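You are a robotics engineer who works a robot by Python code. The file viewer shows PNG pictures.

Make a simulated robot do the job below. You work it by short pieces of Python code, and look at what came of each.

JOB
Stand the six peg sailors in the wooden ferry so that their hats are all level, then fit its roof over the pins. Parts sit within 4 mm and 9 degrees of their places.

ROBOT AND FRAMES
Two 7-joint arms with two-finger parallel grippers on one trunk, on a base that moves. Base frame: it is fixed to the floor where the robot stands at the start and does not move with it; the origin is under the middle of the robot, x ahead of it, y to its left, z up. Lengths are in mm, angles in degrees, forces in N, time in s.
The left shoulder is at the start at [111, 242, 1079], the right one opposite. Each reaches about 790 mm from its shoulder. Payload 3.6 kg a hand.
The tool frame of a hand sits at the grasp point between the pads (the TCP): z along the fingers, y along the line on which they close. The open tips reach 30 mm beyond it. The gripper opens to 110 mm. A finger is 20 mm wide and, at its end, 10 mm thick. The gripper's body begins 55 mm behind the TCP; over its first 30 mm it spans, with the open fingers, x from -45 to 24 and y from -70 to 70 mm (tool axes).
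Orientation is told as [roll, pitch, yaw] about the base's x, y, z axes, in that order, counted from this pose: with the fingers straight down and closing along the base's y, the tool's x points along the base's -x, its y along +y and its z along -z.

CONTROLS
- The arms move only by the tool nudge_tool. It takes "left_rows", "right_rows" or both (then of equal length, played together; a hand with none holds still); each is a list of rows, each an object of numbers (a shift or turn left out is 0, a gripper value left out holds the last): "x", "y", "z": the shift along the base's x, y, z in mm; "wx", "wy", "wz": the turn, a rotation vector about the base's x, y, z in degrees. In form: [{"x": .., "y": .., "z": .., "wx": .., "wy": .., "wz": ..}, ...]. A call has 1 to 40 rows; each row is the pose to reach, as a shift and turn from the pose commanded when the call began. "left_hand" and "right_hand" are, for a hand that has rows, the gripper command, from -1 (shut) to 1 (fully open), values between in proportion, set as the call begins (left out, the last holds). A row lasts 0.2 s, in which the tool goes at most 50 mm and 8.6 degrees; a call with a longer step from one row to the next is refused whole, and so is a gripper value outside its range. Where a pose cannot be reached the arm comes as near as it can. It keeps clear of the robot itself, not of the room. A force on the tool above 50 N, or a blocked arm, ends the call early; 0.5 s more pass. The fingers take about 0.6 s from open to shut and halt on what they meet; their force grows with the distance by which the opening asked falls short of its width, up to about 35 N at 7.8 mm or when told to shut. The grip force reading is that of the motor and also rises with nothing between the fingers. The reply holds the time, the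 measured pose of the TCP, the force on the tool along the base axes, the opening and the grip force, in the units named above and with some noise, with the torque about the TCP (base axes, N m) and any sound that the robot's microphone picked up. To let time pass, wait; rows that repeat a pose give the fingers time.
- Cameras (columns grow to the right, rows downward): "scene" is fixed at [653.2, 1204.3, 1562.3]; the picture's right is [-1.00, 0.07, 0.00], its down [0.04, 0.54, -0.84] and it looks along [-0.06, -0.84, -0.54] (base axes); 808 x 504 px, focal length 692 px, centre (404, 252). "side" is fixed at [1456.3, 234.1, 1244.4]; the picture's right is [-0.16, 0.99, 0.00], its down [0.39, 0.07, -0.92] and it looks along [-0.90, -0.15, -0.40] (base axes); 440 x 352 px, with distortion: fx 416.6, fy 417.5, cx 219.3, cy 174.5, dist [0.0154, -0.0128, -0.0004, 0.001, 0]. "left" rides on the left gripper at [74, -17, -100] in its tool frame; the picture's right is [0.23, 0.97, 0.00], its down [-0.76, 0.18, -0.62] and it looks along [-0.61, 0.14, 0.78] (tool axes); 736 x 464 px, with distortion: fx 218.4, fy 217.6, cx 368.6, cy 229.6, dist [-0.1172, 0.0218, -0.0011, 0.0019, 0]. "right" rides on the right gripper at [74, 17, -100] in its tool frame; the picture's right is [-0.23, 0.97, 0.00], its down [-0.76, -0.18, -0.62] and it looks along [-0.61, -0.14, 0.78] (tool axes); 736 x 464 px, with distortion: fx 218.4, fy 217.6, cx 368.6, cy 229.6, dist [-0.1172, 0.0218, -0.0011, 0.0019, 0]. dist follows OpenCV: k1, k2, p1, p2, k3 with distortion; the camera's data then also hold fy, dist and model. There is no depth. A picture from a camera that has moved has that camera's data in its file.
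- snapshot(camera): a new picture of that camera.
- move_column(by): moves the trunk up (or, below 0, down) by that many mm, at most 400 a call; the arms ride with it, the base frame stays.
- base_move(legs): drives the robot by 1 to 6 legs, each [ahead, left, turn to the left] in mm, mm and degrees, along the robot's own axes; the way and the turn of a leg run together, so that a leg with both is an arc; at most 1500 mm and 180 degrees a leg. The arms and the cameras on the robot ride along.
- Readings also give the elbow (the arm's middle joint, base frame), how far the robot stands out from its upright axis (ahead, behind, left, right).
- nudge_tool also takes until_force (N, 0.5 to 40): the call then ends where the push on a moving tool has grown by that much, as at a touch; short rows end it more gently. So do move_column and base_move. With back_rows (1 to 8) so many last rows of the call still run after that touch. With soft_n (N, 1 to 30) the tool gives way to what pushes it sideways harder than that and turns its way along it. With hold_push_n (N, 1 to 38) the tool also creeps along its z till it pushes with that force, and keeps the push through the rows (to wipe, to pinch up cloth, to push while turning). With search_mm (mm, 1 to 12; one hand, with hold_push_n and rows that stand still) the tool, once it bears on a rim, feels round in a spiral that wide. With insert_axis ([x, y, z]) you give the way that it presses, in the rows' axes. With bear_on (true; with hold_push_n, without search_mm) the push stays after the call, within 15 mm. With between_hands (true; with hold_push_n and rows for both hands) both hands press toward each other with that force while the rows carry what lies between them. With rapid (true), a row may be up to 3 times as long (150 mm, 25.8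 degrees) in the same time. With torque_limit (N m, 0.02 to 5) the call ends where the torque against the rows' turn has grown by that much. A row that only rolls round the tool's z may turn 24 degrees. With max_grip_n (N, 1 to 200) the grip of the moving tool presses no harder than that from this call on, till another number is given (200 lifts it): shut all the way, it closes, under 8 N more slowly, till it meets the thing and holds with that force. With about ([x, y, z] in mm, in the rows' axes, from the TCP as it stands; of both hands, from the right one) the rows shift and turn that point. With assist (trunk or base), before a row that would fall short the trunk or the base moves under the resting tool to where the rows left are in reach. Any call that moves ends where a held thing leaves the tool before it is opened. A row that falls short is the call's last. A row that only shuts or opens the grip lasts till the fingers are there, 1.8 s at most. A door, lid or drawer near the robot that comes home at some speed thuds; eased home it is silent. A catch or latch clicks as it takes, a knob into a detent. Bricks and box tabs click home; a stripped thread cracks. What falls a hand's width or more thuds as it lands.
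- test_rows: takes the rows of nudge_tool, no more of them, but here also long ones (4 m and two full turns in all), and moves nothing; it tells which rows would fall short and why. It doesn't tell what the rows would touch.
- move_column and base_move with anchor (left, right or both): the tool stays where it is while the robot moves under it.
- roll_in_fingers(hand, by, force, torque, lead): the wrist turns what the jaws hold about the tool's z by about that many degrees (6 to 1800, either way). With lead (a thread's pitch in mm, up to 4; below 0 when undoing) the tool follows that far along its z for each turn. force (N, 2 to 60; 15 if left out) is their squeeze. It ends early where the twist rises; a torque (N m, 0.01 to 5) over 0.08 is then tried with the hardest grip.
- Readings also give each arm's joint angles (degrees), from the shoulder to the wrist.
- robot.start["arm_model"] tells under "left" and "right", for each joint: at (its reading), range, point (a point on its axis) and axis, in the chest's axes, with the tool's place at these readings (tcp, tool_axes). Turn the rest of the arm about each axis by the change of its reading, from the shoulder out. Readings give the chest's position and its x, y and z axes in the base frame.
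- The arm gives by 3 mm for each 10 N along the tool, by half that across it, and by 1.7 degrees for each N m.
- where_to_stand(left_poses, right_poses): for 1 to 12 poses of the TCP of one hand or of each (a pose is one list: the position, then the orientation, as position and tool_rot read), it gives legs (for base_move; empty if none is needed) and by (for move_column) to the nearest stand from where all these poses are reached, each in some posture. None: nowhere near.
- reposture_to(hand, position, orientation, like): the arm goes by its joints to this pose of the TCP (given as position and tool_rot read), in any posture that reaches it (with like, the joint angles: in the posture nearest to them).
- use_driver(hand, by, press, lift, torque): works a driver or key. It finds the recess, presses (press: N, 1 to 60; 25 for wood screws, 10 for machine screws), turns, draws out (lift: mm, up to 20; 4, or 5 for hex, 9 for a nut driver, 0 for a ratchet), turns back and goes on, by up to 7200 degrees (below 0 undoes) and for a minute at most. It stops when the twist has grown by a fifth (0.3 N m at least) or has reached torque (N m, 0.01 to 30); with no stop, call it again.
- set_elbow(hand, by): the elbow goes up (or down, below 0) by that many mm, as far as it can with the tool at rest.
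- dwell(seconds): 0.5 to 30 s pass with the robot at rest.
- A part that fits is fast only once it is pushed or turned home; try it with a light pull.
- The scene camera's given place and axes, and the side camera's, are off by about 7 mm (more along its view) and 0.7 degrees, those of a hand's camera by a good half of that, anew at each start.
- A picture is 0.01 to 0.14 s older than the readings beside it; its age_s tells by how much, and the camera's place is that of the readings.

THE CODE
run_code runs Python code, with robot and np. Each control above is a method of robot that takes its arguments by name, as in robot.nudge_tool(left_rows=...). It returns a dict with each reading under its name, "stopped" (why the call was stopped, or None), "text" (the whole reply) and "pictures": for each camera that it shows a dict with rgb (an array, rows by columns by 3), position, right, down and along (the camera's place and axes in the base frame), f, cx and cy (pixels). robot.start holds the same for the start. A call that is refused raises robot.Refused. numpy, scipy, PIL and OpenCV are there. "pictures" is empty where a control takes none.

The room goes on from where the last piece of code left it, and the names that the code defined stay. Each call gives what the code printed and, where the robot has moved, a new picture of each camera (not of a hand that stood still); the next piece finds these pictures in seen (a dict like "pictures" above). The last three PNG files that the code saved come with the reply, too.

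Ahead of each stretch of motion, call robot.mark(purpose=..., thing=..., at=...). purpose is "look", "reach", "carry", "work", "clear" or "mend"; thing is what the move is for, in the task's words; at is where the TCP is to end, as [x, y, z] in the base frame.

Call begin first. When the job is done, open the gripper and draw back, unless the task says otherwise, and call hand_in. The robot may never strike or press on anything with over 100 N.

Request:
begin()

```text
The code runs in /workdir/runs/start0.
time_s: 0.0
left_position: [414.9, 314.3, 1061.8]
left_tool_rot: [0.0, -0.1, 0.1]
left_ft_force: [-0.6, 0.4, -0.6]
left_moment: [0.03, 0.01, -0.01]
left_finger_gap: 109.8
left_grip_force: 0.0
left_joint angles: [143.5, 67.4, -100.7, 118.7, 163.9, -132.3, 101.8]
left_elbow: [227.1, 521.7, 1165.3]
right_position: [455.9, -66.9, 1060.8]
right_tool_rot: [0.0, 0.0, 0.0]
right_ft_force: [0.4, 0.1, 0.8]
right_moment: [0.02, -0.03, 0.01]
right_finger_gap: 109.9
right_grip_force: 0.1
right_joint angles: [135.7, 23.9, -95.3, 102.2, -97.3, 111.6, -139.1]
right_elbow: [365.4, -341.8, 1229.5]
trunk travel left (down, up): [-197.0, 566.0]
robot x, y, heading: [-2.3, 2.4, -0.2]
stands out: [515.0, 270.0, 587.0, 400.0]
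chest position: [92.9, 0.3, 1084.7]
chest axes: [[0.9669, 0.0, -0.2553], [0.0, 1.0, -0.0001], [0.2553, 0.0001, 0.9669]]
at 0 s; pictures: scene, right, left, side
```

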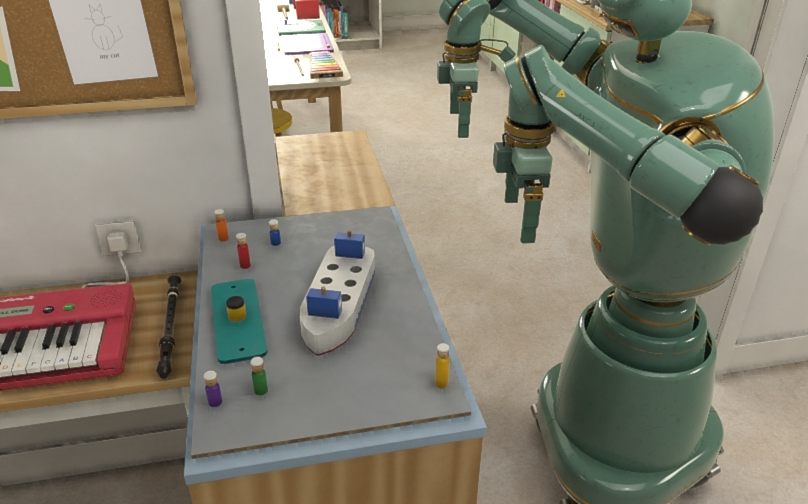

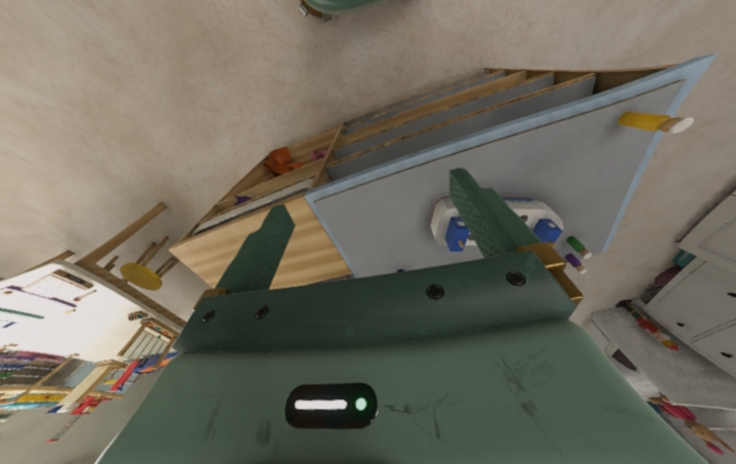

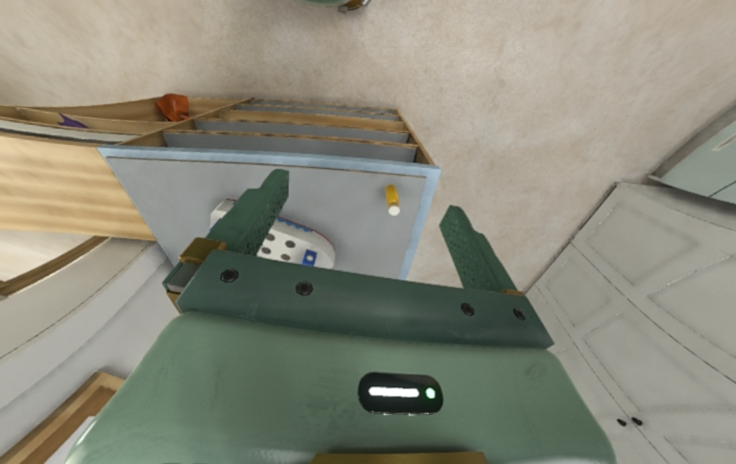

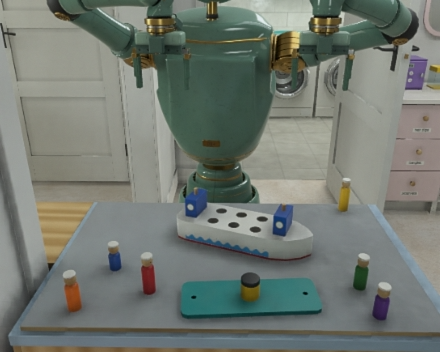

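```python
from PIL import Image
import cv2, json
S=robot.start
print(S.keys())
for k,p in S['pictures'].items():
    print(k,{a:(b if a!='rgb' else b.shape) for a,b in p.items()})
def crop(p,box,sc,name):
    im=Image.fromarray(p['rgb'] if isinstance(p,dict) else p).crop(box)
    im=im.resize((int(im.width*sc),int(im.height*sc)),Image.BICUBIC); im.save(name)
crop(S['pictures']['scene'],(180,190,480,470),4,'a.png')
crop(S['pictures']['side'],(40,160,420,340),4,'b.png')
print(S['arm_model'])
```

```text
dict_keys(['stopped', 'text', 'time_s', 'left_position', 'left_tool_rot', 'left_ft_force', 'left_moment', 'left_finger_gap', 'left_grip_force', 'left_joint angles', 'left_elbow', 'right_position', 'right_tool_rot', 'right_ft_force', 'right_moment', 'right_finger_gap', 'right_grip_force', 'right_joint angles', 'right_elbow', 'trunk travel left (down, up)', 'robot x, y, heading', 'stands out', 'chest position', 'chest axes', 'pictures', 'arm_model'])
scene {'position': array([ 653.2, 1204.3, 1562.3]), 'right': array([-0.9976,  0.0688,  0.    ]), 'down': array([ 0.0369,  0.5352, -0.8439]), 'along': array([-0.0581, -0.8419, -0.5364]), 'f': 692.4, 'cx': 404.0, 'cy': 252.0, 'age_s': 0.081, 'rgb': (504, 808, 3)}
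right {'position': array([ 383. ,  -49.9, 1160.7]), 'right': array([ 0.2269,  0.974 , -0.0021]), 'down': array([ 0.7627, -0.1763,  0.6223]), 'along': array([ 0.6057, -0.1429, -0.7828]), 'f': 218.4, 'cx': 368.6, 'cy': 229.6, 'fy': 217.6, 'dist': array([-0.1172,  0.0218, -0.0011,  0.0019,  0.    ]), 'model': 'radial', 'age_s': 0.046, 'rgb': (464, 736, 3)}
left {'position': array([ 341.9,  296.1, 1162.5]), 'right': array([-2.276e-01,  9.737e-01,  1.000e-04]), 'down': array([0.7615, 0.178 , 0.6233]), 'along': array([ 0.6068,  0.1419, -0.782 ]), 'f': 218.4, 'cx': 368.6, 'cy': 229.6, 'fy': 217.6, 'dist': array([-0.1172,  0.0218, -0.0011,  0.0019,  0.    ]), 'model': 'radial', 'age_s': 0.05, 'rgb': (464, 736, 3)}
side {'position': array([1456.3,  234.1, 1244.4]), 'right': array([-0.1632,  0.9866,  0.    ]), 'down': array([ 0.3933,  0.0651, -0.9171]), 'along': array([-0.9048, -0.1497, -0.3987]), 'f': 416.6, 'cx': 219.3, 'cy': 174.5, 'fy': 417.5, 'dist': array([ 0.0154, -0.0128, -0.0004,  0.001 ,  0.    ]), 'model': 'radial', 'age_s': 0.073, 'rgb': (352, 440, 3)}
{'left': {'at': [143.52, 67.4, -100.72, 118.72, 163.86, -132.3, 101.83], 'range': [[-66.0, 170.0], [-23.0, 147.0], [-147.0, 147.0], [2.0, 144.0], [-164.0, 164.0], [-164.0, 164.0], [-172.0, 172.0]], 'point': [[19.3, 173.5, 0.2], [19.3, 241.6, 0.2], [40.6, 328.0, 29.1], [110.6, 518.6, 114.7], [171.6, 465.5, 167.6], [268.4, 313.8, 244.9], [282.4, 313.8, 191.7]], 'axis': [[0.0, -1.0, -0.0001], [-0.8044, -0.0001, 0.5941], [-0.2282, -0.9232, -0.3092], [0.6884, 0.0716, -0.7218], [-0.4942, 0.7747, -0.3945], [-0.9476, 0.1768, 0.2662], [-0.2562, 0.0003, 0.9666]], 'slides': [False, False, False, False, False, False, False], 'tcp': [317.0, 313.8, 61.2], 'tool_axes': [[-0.9666, -0.0011, -0.2562], [-0.001, 1.0, -0.0005], [0.2562, -0.0003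, -0.9666]]}, 'right': {'at': [135.67, 23.93, -95.34, 102.2, -97.26, 111.6, -139.08], 'range': [[-66.0, 170.0], [-23.0, 147.0], [-147.0, 147.0], [2.0, 144.0], [-164.0, 164.0], [-164.0, 164.0], [-172.0, 172.0]], 'point': [[19.3, -173.8, 0.1], [19.3, -241.8, 0.1], [79.0, -279.8, 61.3], [228.6, -341.9, 210.7], [267.9, -258.0, 238.2], [308.3, -67.0, 254.1], [322.3, -67.0, 200.9]], 'axis': [[0.0, -1.0, -0.0001], [0.7157, 0.0001, -0.6984], [0.6384, -0.4057, 0.6542], [-0.6863, 0.085, 0.7224], [0.2059, 0.9752, 0.0809], [-0.4212, 0.654, -0.6285], [0.255, -0.0001, -0.9669]], 'slides': [False, False, False, False, False, False, False], 'tcp': [356.7, -67.0, 70.4], 'tool_axes': [[-0.9669, -0.0005, -0.2551], [-0.0005, 1.0, -0.0003], [0.255, -0.0001, -0.9669]]}}
at 0 s; pictures: a.png, b.png
```

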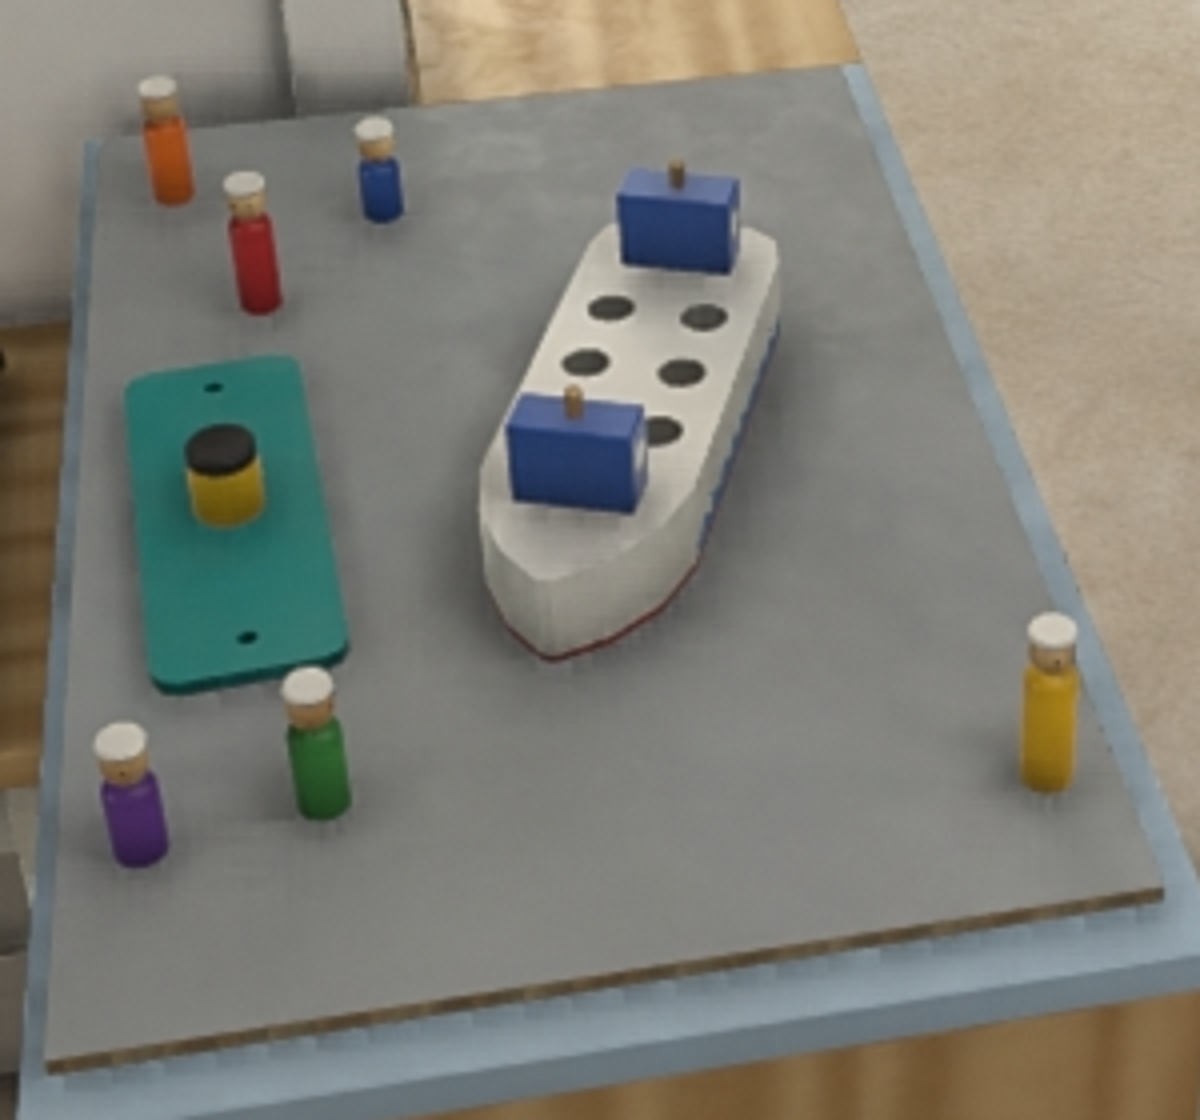

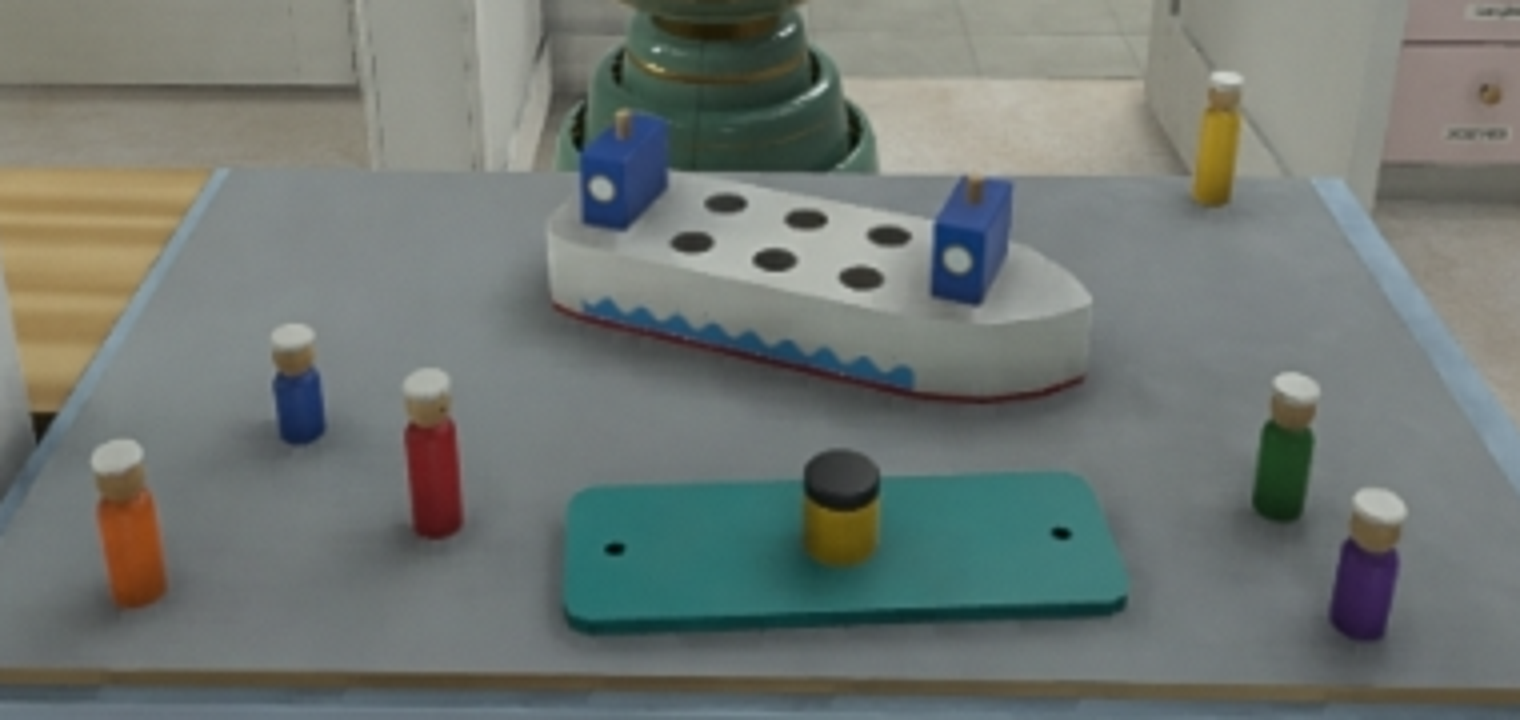

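```python
def avg(cam,n=8):
    ps=[robot.snapshot(camera=cam)['pictures'][cam] for i in range(n)]
    p=dict(ps[-1]); p['rgbf']=np.mean([q['rgb'].astype(float) for q in ps],0); p['rgb']=p['rgbf'].round().astype(np.uint8)
    for k in ['position','right','down','along']: p[k]=np.mean([q[k] for q in ps],0)
    return p
P0={c:avg(c,10) for c in ['scene','side','left','right']}
def Kof(p): return np.array([[p['f'],0,p['cx']],[0,p.get('fy',p['f']),p['cy']],[0,0,1]]), np.array(p.get('dist',np.zeros(5)),float)
def Rof(p):
    R=np.array([p['right'],p['down'],p['along']]); u,s,vt=np.linalg.svd(R); return u@vt
def ray(p,uv):
    K,d=Kof(p)
    x=cv2.undistortPointsIter(np.array(uv,float).reshape(1,1,2),K,d,None,None,(3,100,1e-9)).ravel()
    v=Rof(p).T@np.array([x[0],x[1],1]); return v/np.linalg.norm(v)
def proj(p,X):
    K,d=Kof(p); X=np.atleast_2d(np.array(X,float)); Xc=(X-p['position'])@Rof(p).T
    return cv2.projectPoints(Xc,np.zeros(3),np.zeros(3),K,d)[0].reshape(-1,2)
def tri(obs):
    A=np.zeros((3,3));b=np.zeros(3)
    for p,uv in obs:
        v=ray(p,uv);M=np.eye(3)-np.outer(v,v);A+=M;b+=M@p['position']
    X=np.linalg.solve(A,b)
    return X,[np.round(proj(p,X)[0]-uv,1) for p,uv in obs]
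def onz(p,uv,z):
    v=ray(p,uv); return p['position']+v*(z-p['position'][2])/v[2]
np.set_printoptions(precision=2,suppress=True)
crop(P0['scene'],(180,190,480,470),4,'a.png')
crop(P0['left'],(180,130,460,300),5,'b.png')
crop(P0['right'],(400,80,720,300),4.5,'c.png')
```

```text
at 0 s; pictures: a.png, b.png, c.png
```

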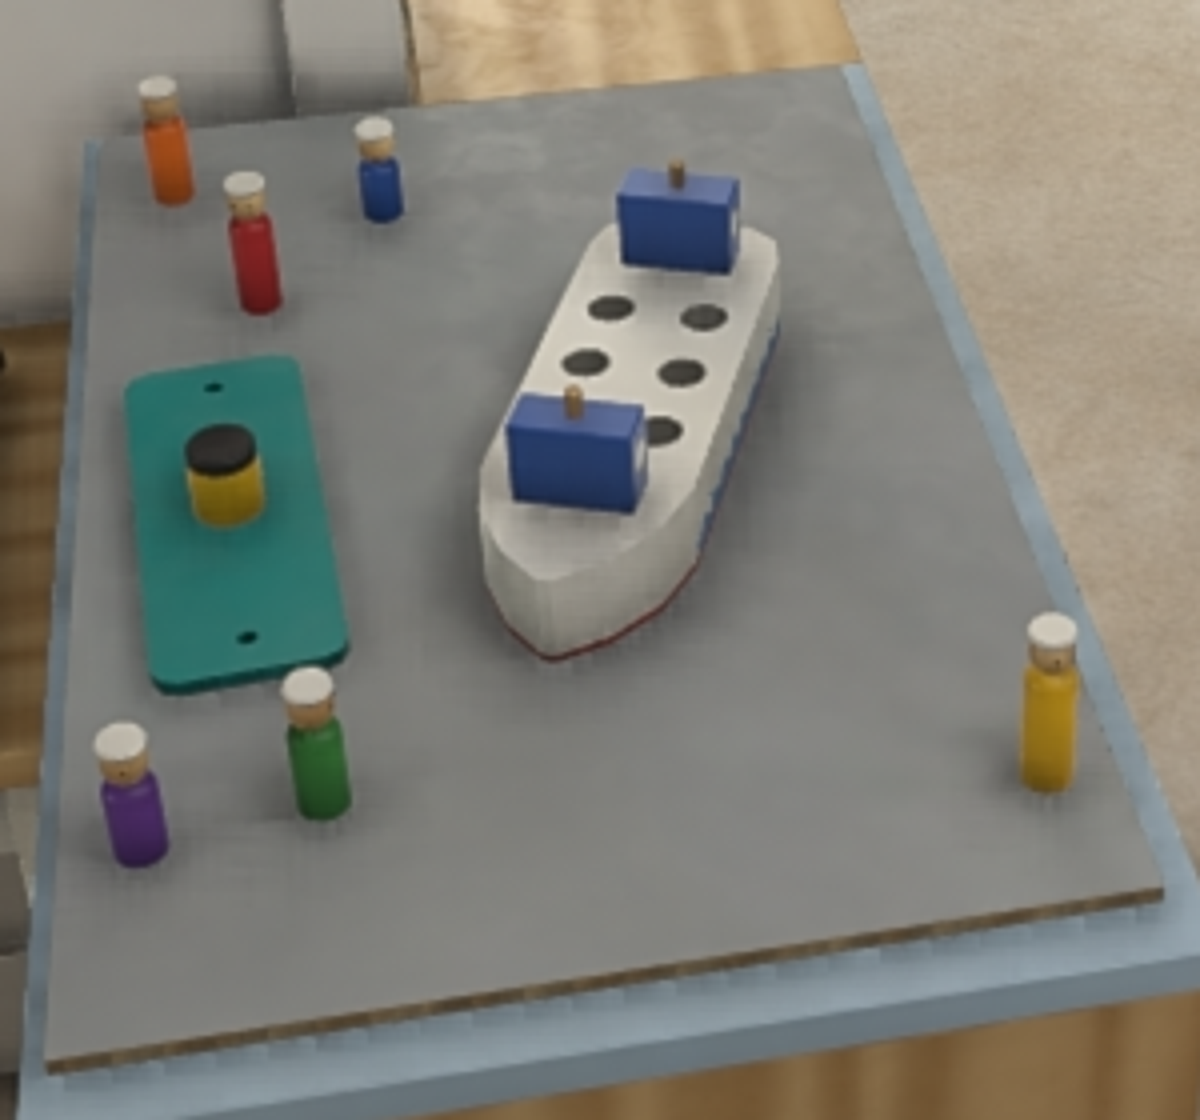

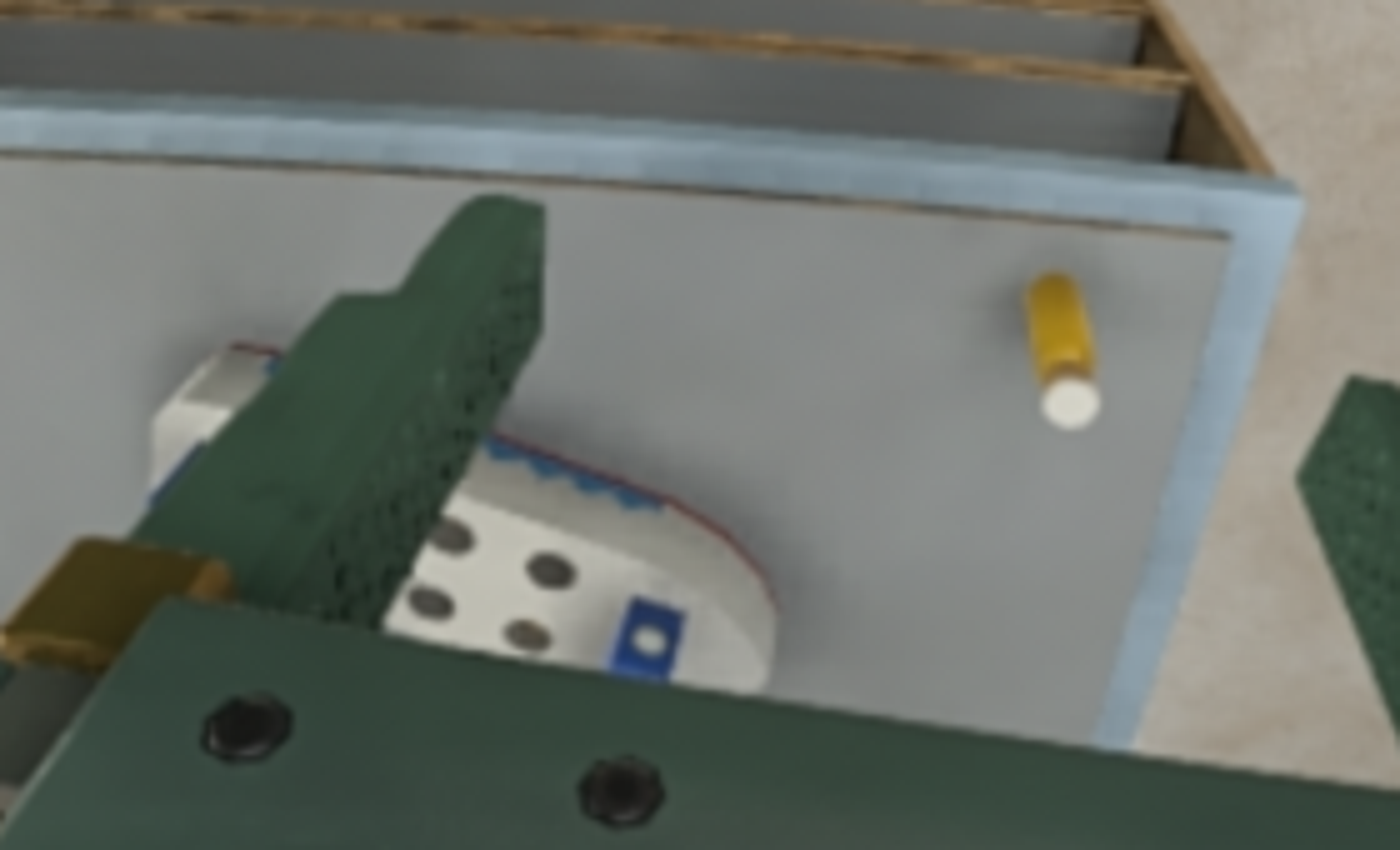

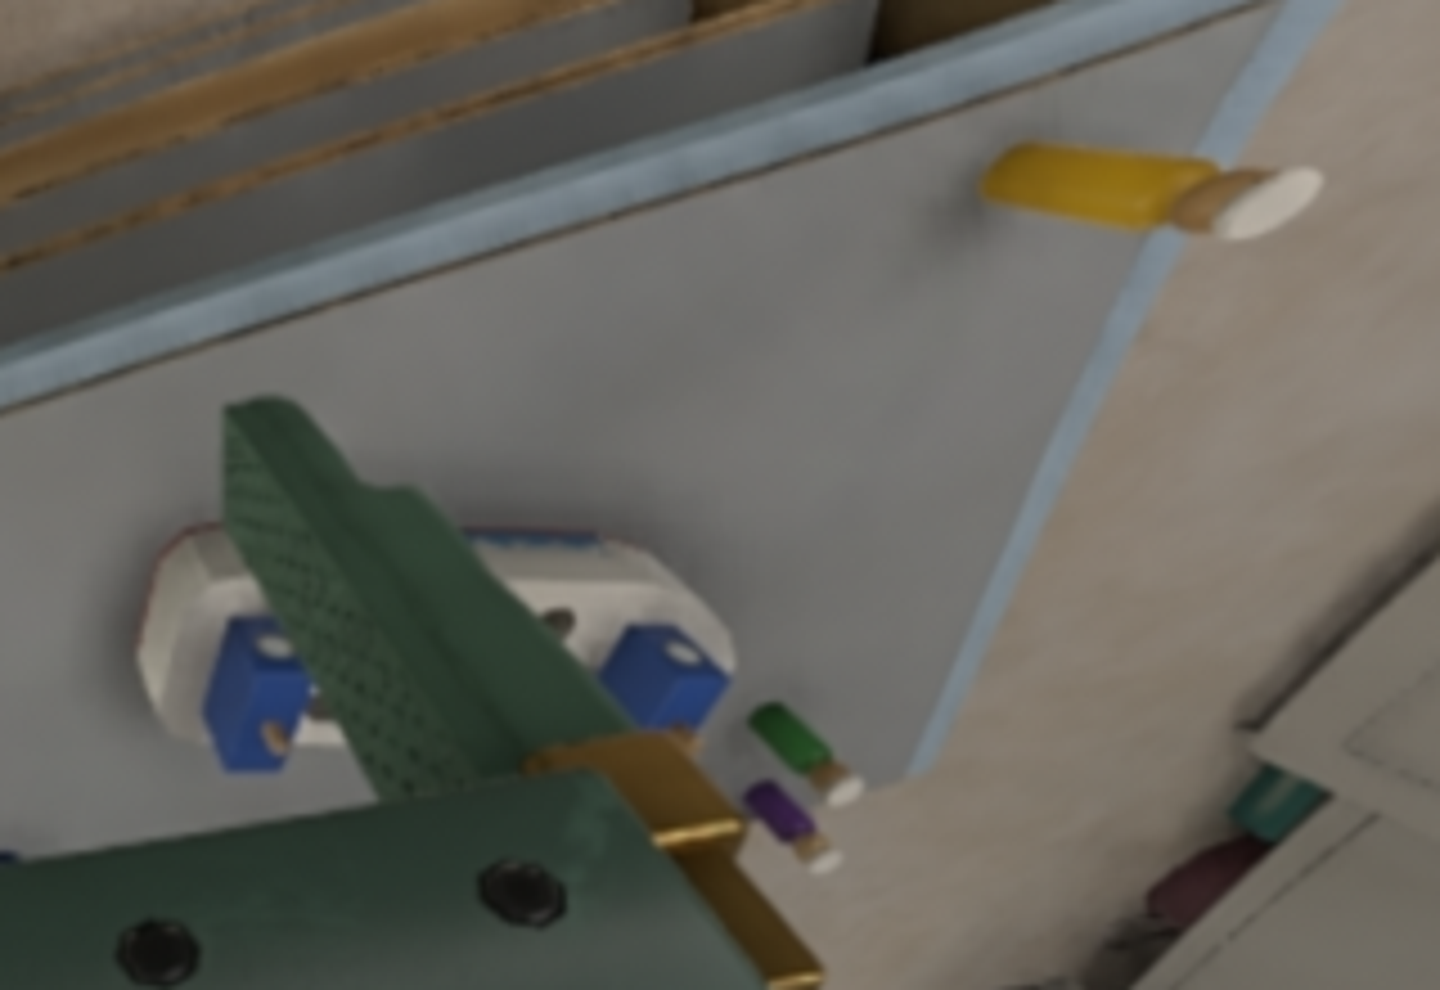

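```python
sc=lambda x,y:np.array([180+x/4,190+y/4]); sd=lambda x,y:np.array([40+x/4,160+y/4])
lf=lambda x,y:np.array([180+x/5,130+y/5]); rt=lambda x,y:np.array([400+x/4.5,80+y/4.5])
OBS={
'orange':{'scene':sc(158,87),'side':sd(118,453)},
'blue':{'scene':sc(374,128),'side':sd(293,336)},
'red':{'scene':sc(244,183),'side':sd(427,381)},
'green':{'scene':sc(308,684),'side':sd(1296,386),'right':rt(845,791)},
'purple':{'scene':sc(121,739),'side':sd(1379,504),'right':rt(826,860)},
'yellow':{'scene':sc(1052,629),'side':sd(1226,78),'left':lf(1071,404),'right':rt(1272,204)},
'pinS':{'scene':sc(677,163),'side':sd(624,113)},
'pinB':{'scene':sc(573,389),'side':sd(976,178)},
'h0':{'scene':sc(704,317),'side':sd(726,203)},
'h1':{'scene':sc(682,372),'side':sd(806,219),'left':lf(449,535)},
'h2':{'scene':sc(659,431),'side':sd(889,236),'left':lf(551,570)},
'h3':{'scene':sc(611,308),'side':sd(692,242)},
'h4':{'scene':sc(586,362),'side':sd(775,260),'left':lf(431,602)},
'h5':{'side':sd(861,278),'left':lf(527,635)},
'rS':{'scene':sc(213,387),'side':sd(615,549)},
'rB':{'scene':sc(247,637),'side':sd(1061,533)},
'fun':{'scene':sc(221,445),'side':sd(842,471)},
'matNL':{'scene':sc(1163,888),'side':sd(1311,180),'left':lf(1230,238)},
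'matNR':{'scene':sc(842,66),'side':sd(229,170)},
}
X0={}
for k,o in OBS.items():
    X0[k],e=tri([(P0[c],uv) for c,uv in o.items()]); print(k,X0[k],e)
```

```text
orange [955.97 -92.96 844.25] [array([-1.1,  3.7]), array([-2.2, -4.6])]
blue [842.43 -68.81 828.58] [array([-1.1,  3.7]), array([-1.9, -4. ])]
red [896.7   15.3  848.99] [array([-1.2,  3.4]), array([-1.9, -3.9])]
green [827.33 376.46 838.6 ] [array([-1.6,  3.1]), array([-1.5, -3. ]), array([-0.5,  0.1])]
purple [896.3  397.59 833.7 ] [array([-1.7,  3.2]), array([-1.8, -3.2]), array([-0.5,  0.2])]
yellow [535.11 381.45 852.41] [array([0.2, 3.7]), array([ 0.4, -2.1]), array([-2.7,  0.7]), array([-0.4, -0.3])]
pinS [681.43  53.25 874.42] [array([-0.9,  3.4]), array([-1.4, -2.9])]
pinB [726.52 237.24 874.28] [array([-1.3,  3.4]), array([-1.6, -2.8])]
h0 [671.34 105.93 820.03] [array([-1.1,  3.3]), array([-1.4, -2.7])]
h1 [680.69 152.97 818.43] [array([-0.4,  4.7]), array([-0.3, -2.3]), array([-2.3,  1. ])]
h2 [691.05 197.45 818.07] [array([-0.3,  4.7]), array([-0.3, -2.3]), array([-2.1,  1. ])]
h3 [715.83  95.27 820.15] [array([-1.1,  3.3]), array([-1.5, -2.9])]
h4 [725.24 142.02 818.22] [array([-0.4,  4.8]), array([-0.4, -2.4]), array([-2.2,  1.1])]
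h5 [737.   188.49 813.25] [array([0.4, 0.1]), array([-0.4, -0. ])]
rS [910.06  96.71 783.86] [array([-1.7,  3.5]), array([-2.1, -4. ])]
rB [870.46 281.08 783.34] [array([-1.9,  3.1]), array([-2.1, -3.1])]
fun [888.98 189.3  817.89] [array([-1.6,  3.1]), array([-1.9, -3.3])]
matNL [496.28 443.34 771.43] [array([0.4, 4. ]), array([-0.6, -2.1]), array([-1.8,  0.9])]
matNR [ 588.3  -222.51  771.77] [array([-0.7,  3.5]), array([-1.4, -3. ])]
at 0 s; pictures: none, as the robot has not moved
```

```python
crop(P0['scene'],(420,50,580,260),5,'a.png')
crop(P0['side'],(110,10,380,110),5.5,'b.png')
crop(P0['scene'],(440,280,760,504),4,'c.png')
for uv in [(283,215),(250,219),(203,224),(190,272),(398,207),(486,428),(185,465)]:
    print(uv,onz(P0['scene'],uv,770))
L=[[535,381,865,0,0,0],[827,376,850,0,0,0],[896,398,845,0,0,0],[700,150,870,0,0,0],[889,189,830,0,0,12]]
R=[[956,-93,855,0,0,0],[842,-69,840,0,0,0],[897,15,860,0,0,0],[700,150,870,0,0,0]]
print(robot.where_to_stand(left_poses=L)['text'])
print(robot.where_to_stand(right_poses=R)['text'])
print(robot.where_to_stand(left_poses=L,right_poses=R)['text'])
print(robot.where_to_stand(left_poses=L+R)['text'])
```

```text
(283, 215) [ 837.48 -218.79  770.  ]
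(250, 219) [ 911.93 -205.11  770.  ]
(203, 224) [1016.02 -189.28  770.  ]
(190, 272) [1008.24    6.69  770.  ]
(398, 207) [ 567.92 -238.98  770.  ]
(486, 428) [477.17 468.16 770.  ]
(185, 465) [920.74 508.55 770.  ]
legs: [[225.0, 0.0, 0.0], [0.0, 0.0, -30.0]]
by: 0.0
legs: [[225.0, 0.0, 0.0], [0.0, 0.0, 30.0]]
by: -100.0
legs: None
by: None
legs: [[225.0, -75.0, 0.0], [0.0, 0.0, -30.0]]
by: -100.0
at 0 s; pictures: scene, side, a.png, b.png, c.png
```

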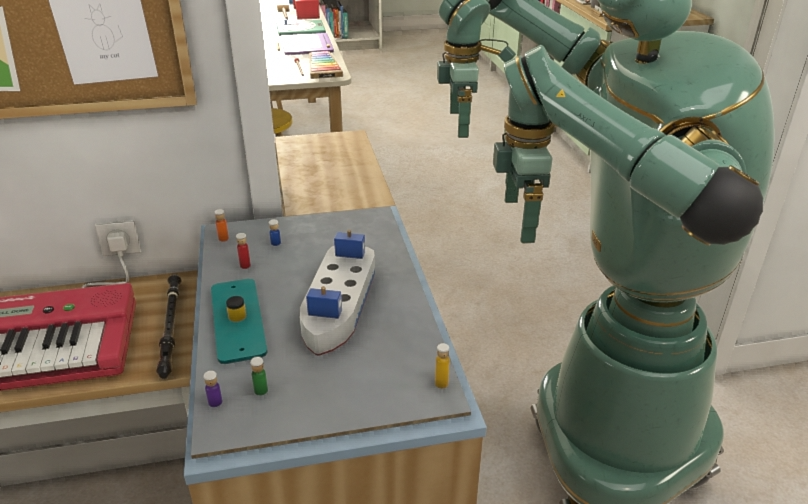

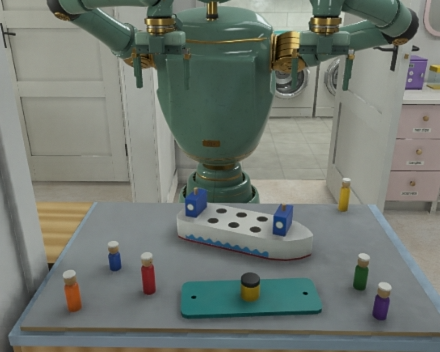

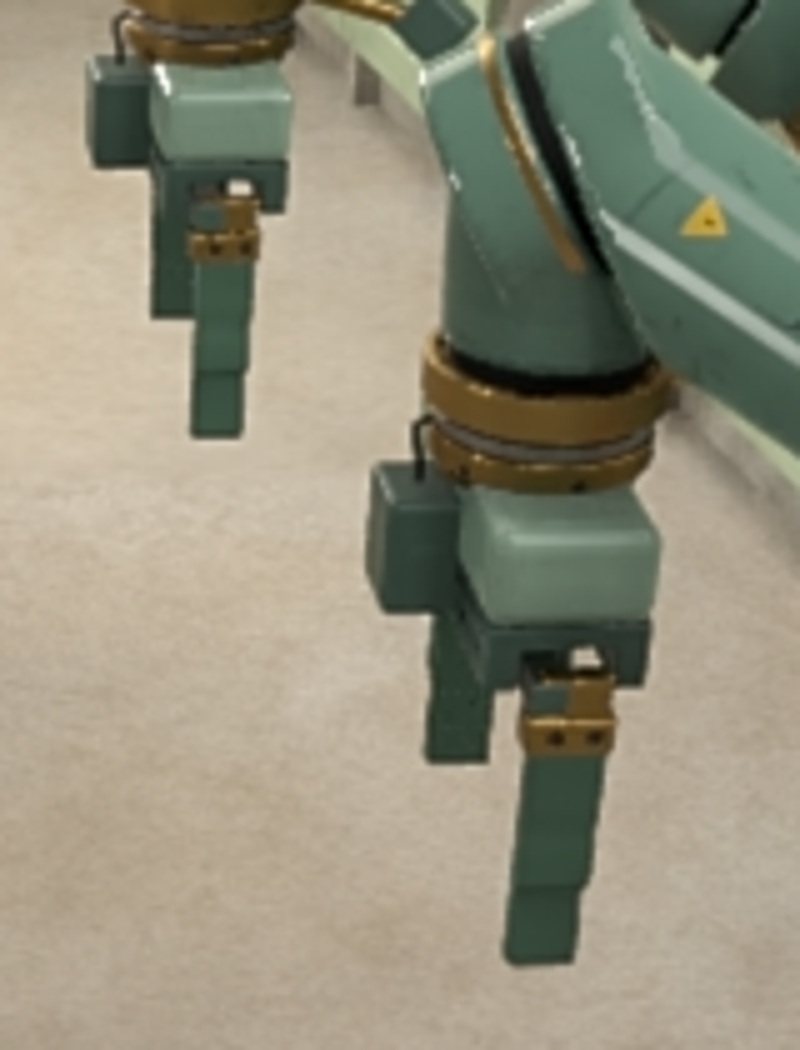

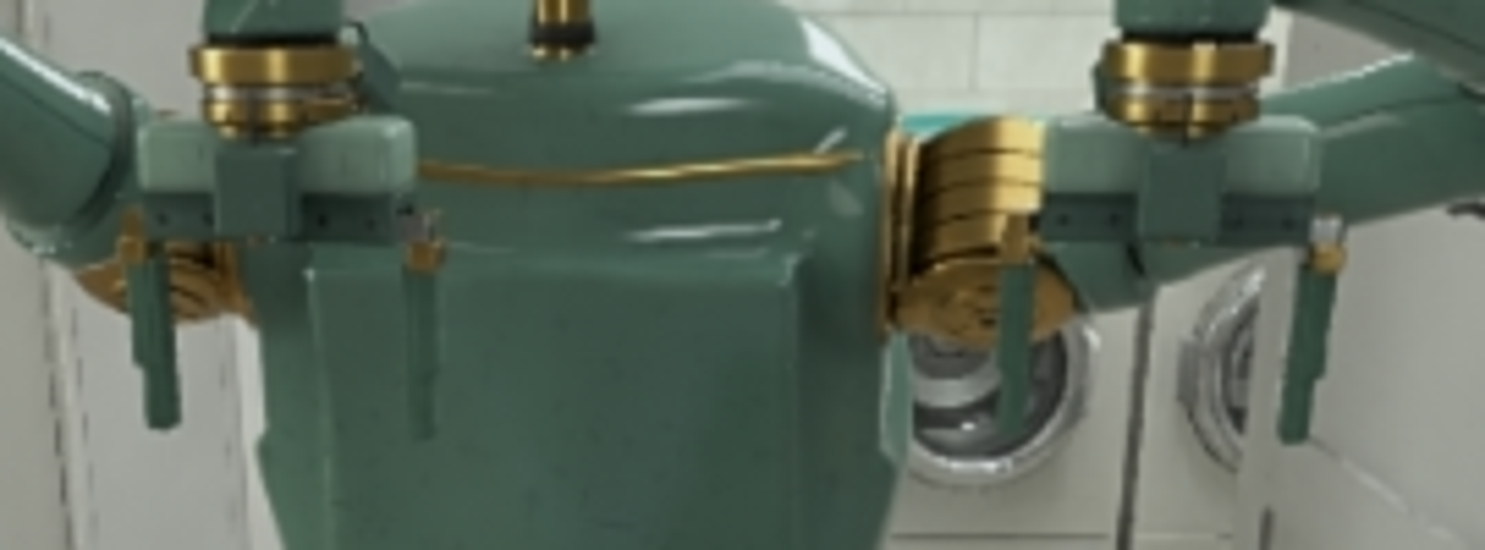

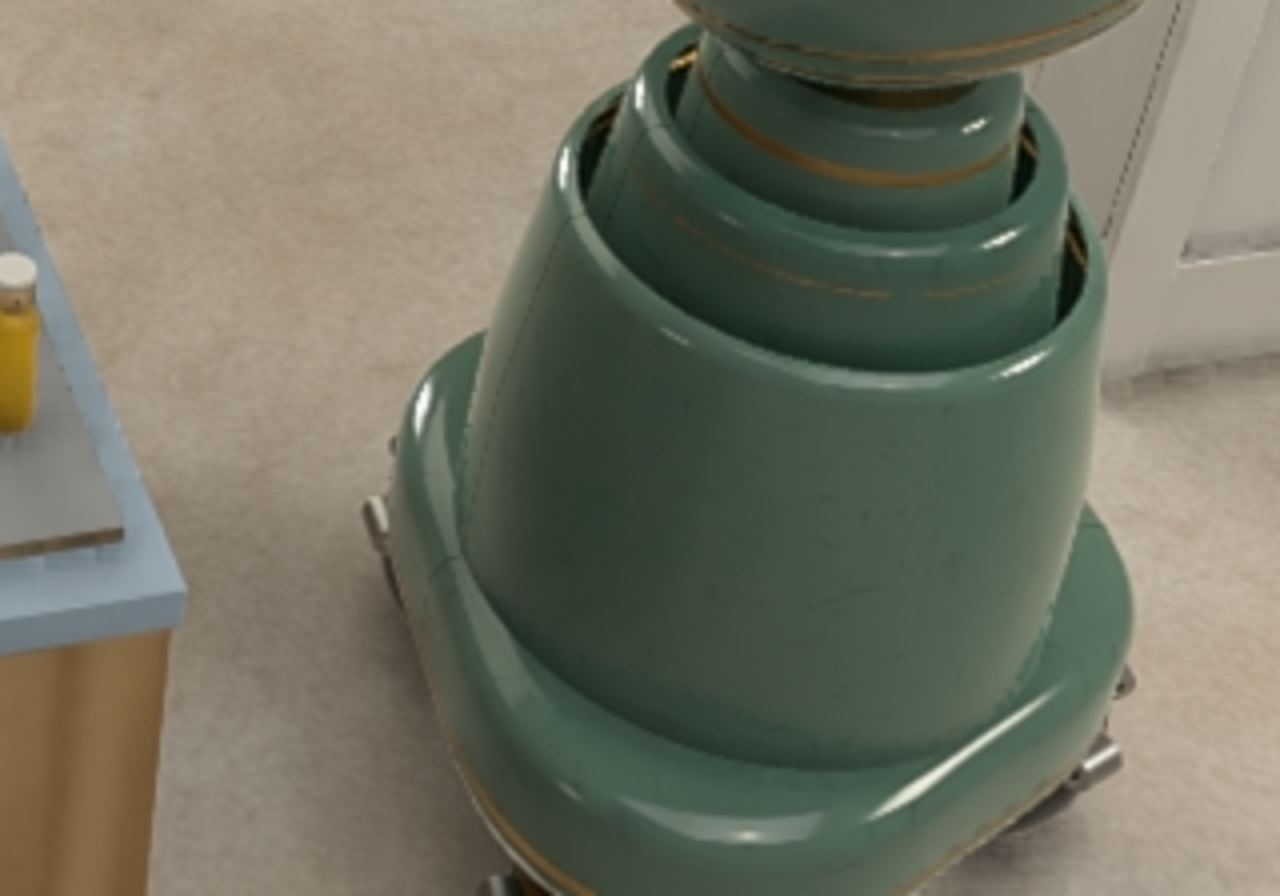

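```python
from scipy.spatial.transform import Rotation as Ro
from scipy.optimize import least_squares
for uv,z in [((531,407),80),((531,407),130),((560,501),130),((720,470),80),((537,405),200),((552,470),200),((545,440),200)]:
    print(uv,onz(P0['scene'],uv,z))
AM=S['arm_model']
def fk(h,q,allp=False):
    m=AM[h]; R=np.eye(3); t=np.zeros(3); pts=[]
    for i in range(7):
        a=np.array(m['axis'][i]);a/=np.linalg.norm(a); p=np.array(m['point'][i])
        pts.append(R@p+t)
        Ri=Ro.from_rotvec(a*np.radians(q[i]-m['at'][i])).as_matrix()
        t=R@(p-Ri@p)+t; R=R@Ri
    out=(R@np.array(m['tcp'])+t, R@np.array(m['tool_axes']).T)
    return out+(pts,) if allp else out
R0=np.diag([-1.,1,-1])
def rotm(rpy): return Ro.from_euler('xyz',rpy,degrees=True).as_matrix()@R0
def rpy_of(R): return Ro.from_matrix(R@R0.T).as_euler('xyz',degrees=True)
Cp=np.array(S['chest position']);CR=np.array(S['chest axes']).T
for h in ['left','right']:
    t,R,pts=fk(h,S[h+'_joint angles'],True); print(Cp+CR@t,rpy_of(CR@R),[Cp+CR@p for p in pts])
    for e in [2,10,20,30,45,60,90,120,144]:
        q=list(S[h+'_joint angles']);q[3]=e;pts=fk(h,q,True)[2];print(e,np.linalg.norm(pts[5]-pts[1]).round(),end='; ')
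    print()
for x in [650,700,750,800,850]:
    print(x,robot.test_rows(left_rows=[{'x':x-415,'y':242-314,'z':850-1062}])['text'])
```

```text
(531, 407) [ 177.46 -245.57   80.  ]
(531, 407) [ 193.51 -196.66  130.  ]
(560, 501) [193.5  123.24 130.  ]
(720, 470) [-274.01   17.91   80.  ]
(537, 405) [ 198.01 -134.48  200.  ]
(552, 470) [212.14  85.6  200.  ]
(545, 440) [206.18 -10.33 200.  ]
[ 415.    314.04 1062.94] [-0.06 -0.02  0.04] [array([ 111.61,  173.8 , 1079.95]), array([ 111.61,  241.9 , 1079.94]), array([ 139.59,  328.3 , 1102.43]), array([ 229.15,  518.91, 1167.28]), array([ 301.65,  465.84, 1202.88]), array([ 415.01,  314.19, 1252.96]), array([ 414.93,  314.15, 1197.95])]
2 601.0; 10 603.0; 20 601.0; 30 595.0; 45 577.0; 60 549.0; 90 466.0; 120 351.0; 144 242.0; 
[ 455.77  -66.45 1062.04] [-0.01 -0.07  0.09] [array([ 111.59, -173.5 , 1079.89]), array([ 111.59, -241.5 , 1079.89]), array([ 184.93, -279.45, 1123.88]), array([ 367.68, -341.42, 1230.28]), array([ 412.62, -257.49, 1246.88]), array([ 455.59,  -66.46, 1252.01]), array([ 455.63,  -66.45, 1197.  ])]
2 601.0; 10 603.0; 20 601.0; 30 595.0; 45 577.0; 60 549.0; 90 466.0; 120 351.0; 144 242.0; 
650 every row is in reach
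700 every row is in reach
750 left hand would fall short: row 1 (row 1: the arm is stretched; short by 43.0 mm and 0.0 degrees; the last pose is in reach with the trunk moved by -100.0 mm; with assist the robot looks for a place from which the rows are in reach)
800 left hand would fall short: row 1 (row 1: the arm is stretched; short by 99.0 mm and 0.0 degrees; no clear posture reaches the last pose from here; it does with the base 100.0 mm ahead and 0.0 to the left and the trunk moved by -150.0; with assist the robot looks for a place from which the rows are in reach)
850 left hand would fall short: row 1 (row 1: the arm is stretched; short by 154.0 mm and 0.0 degrees; no clear posture reaches the last pose from here; it does with the base 200.0 mm ahead and 0.0 to the left; with assist the robot looks for a place from which the rows are in reach)
at 0 s; pictures: scene, side
```

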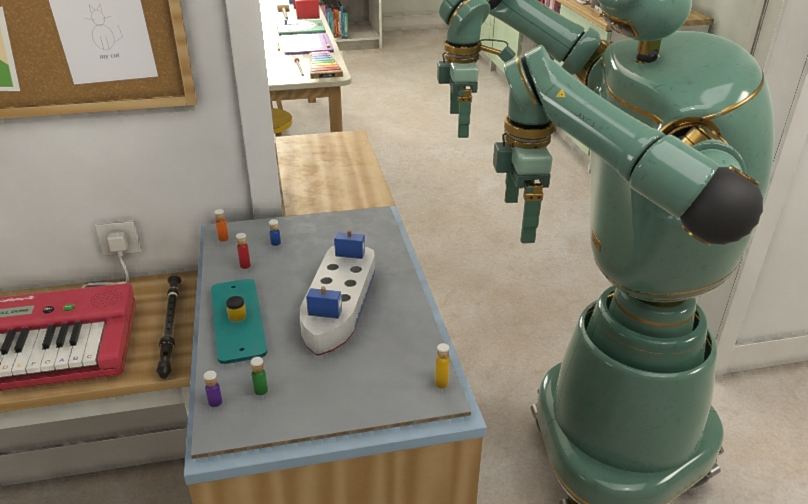

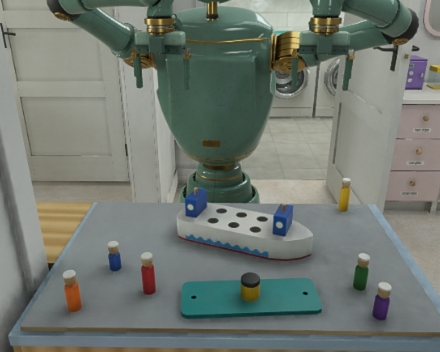

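```python
from PIL import ImageDraw
def pose(r,h): return np.array(r[h+'_position'],float), rotm(r[h+'_tool_rot'])
def overlay(p,box,s,name,pts=(),lines=(),gain=1.0,col=(255,0,0),pp=None):
    rgb=p.get('rgbf',p['rgb']).astype(float)
    im=Image.fromarray(np.clip(rgb*gain,0,255).astype(np.uint8)).crop(box)
    im=im.resize((int(im.width*s),int(im.height*s)),Image.BICUBIC); d=ImageDraw.Draw(im)
    pp=pp or p
    f=lambda X:[tuple(a) for a in (proj(pp,X)-np.array(box[:2]))*s]
    if len(pts):
        for x,y in f(pts): d.ellipse((x-2,y-2,x+2,y+2),fill=col)
    for l in lines: d.line(f(l),fill=col,width=1)
    if name: im.save(name)
    return im
def finger_lines(t,R,gap):
    L=[]
    for s in (-1,1):
        a=s*gap/2;b=s*(gap/2+10)
        L.append([[10,a,30],[-10,a,30],[-10,b,30],[10,b,30],[10,a,30]])
        for x,y in ((10,a),(-10,a),(10,b),(-10,b)): L.append([[x,y,z] for z in (30,20,10,0)])
    return [np.array(l)@R.T+t for l in L]
for h,n in (('left','a.png'),('right','b.png')):
    t,R=pose(S,h); overlay(P0[h],(200,150,540,300),4.5,n,lines=finger_lines(t,R,110),gain=1.5)
overlay(P0['scene'],(420,50,580,260),5,'c.png',lines=finger_lines(*pose(S,'left'),110)+finger_lines(*pose(S,'right'),110))
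r=robot.snapshot(camera='left');print(r['text'])
r=robot.snapshot(camera='left');print(r['text'], r.keys())
```

```text
taken
taken dict_keys(['stopped', 'text', 'taken', 'pictures'])
at 0 s; pictures: a.png, b.png, c.png
```

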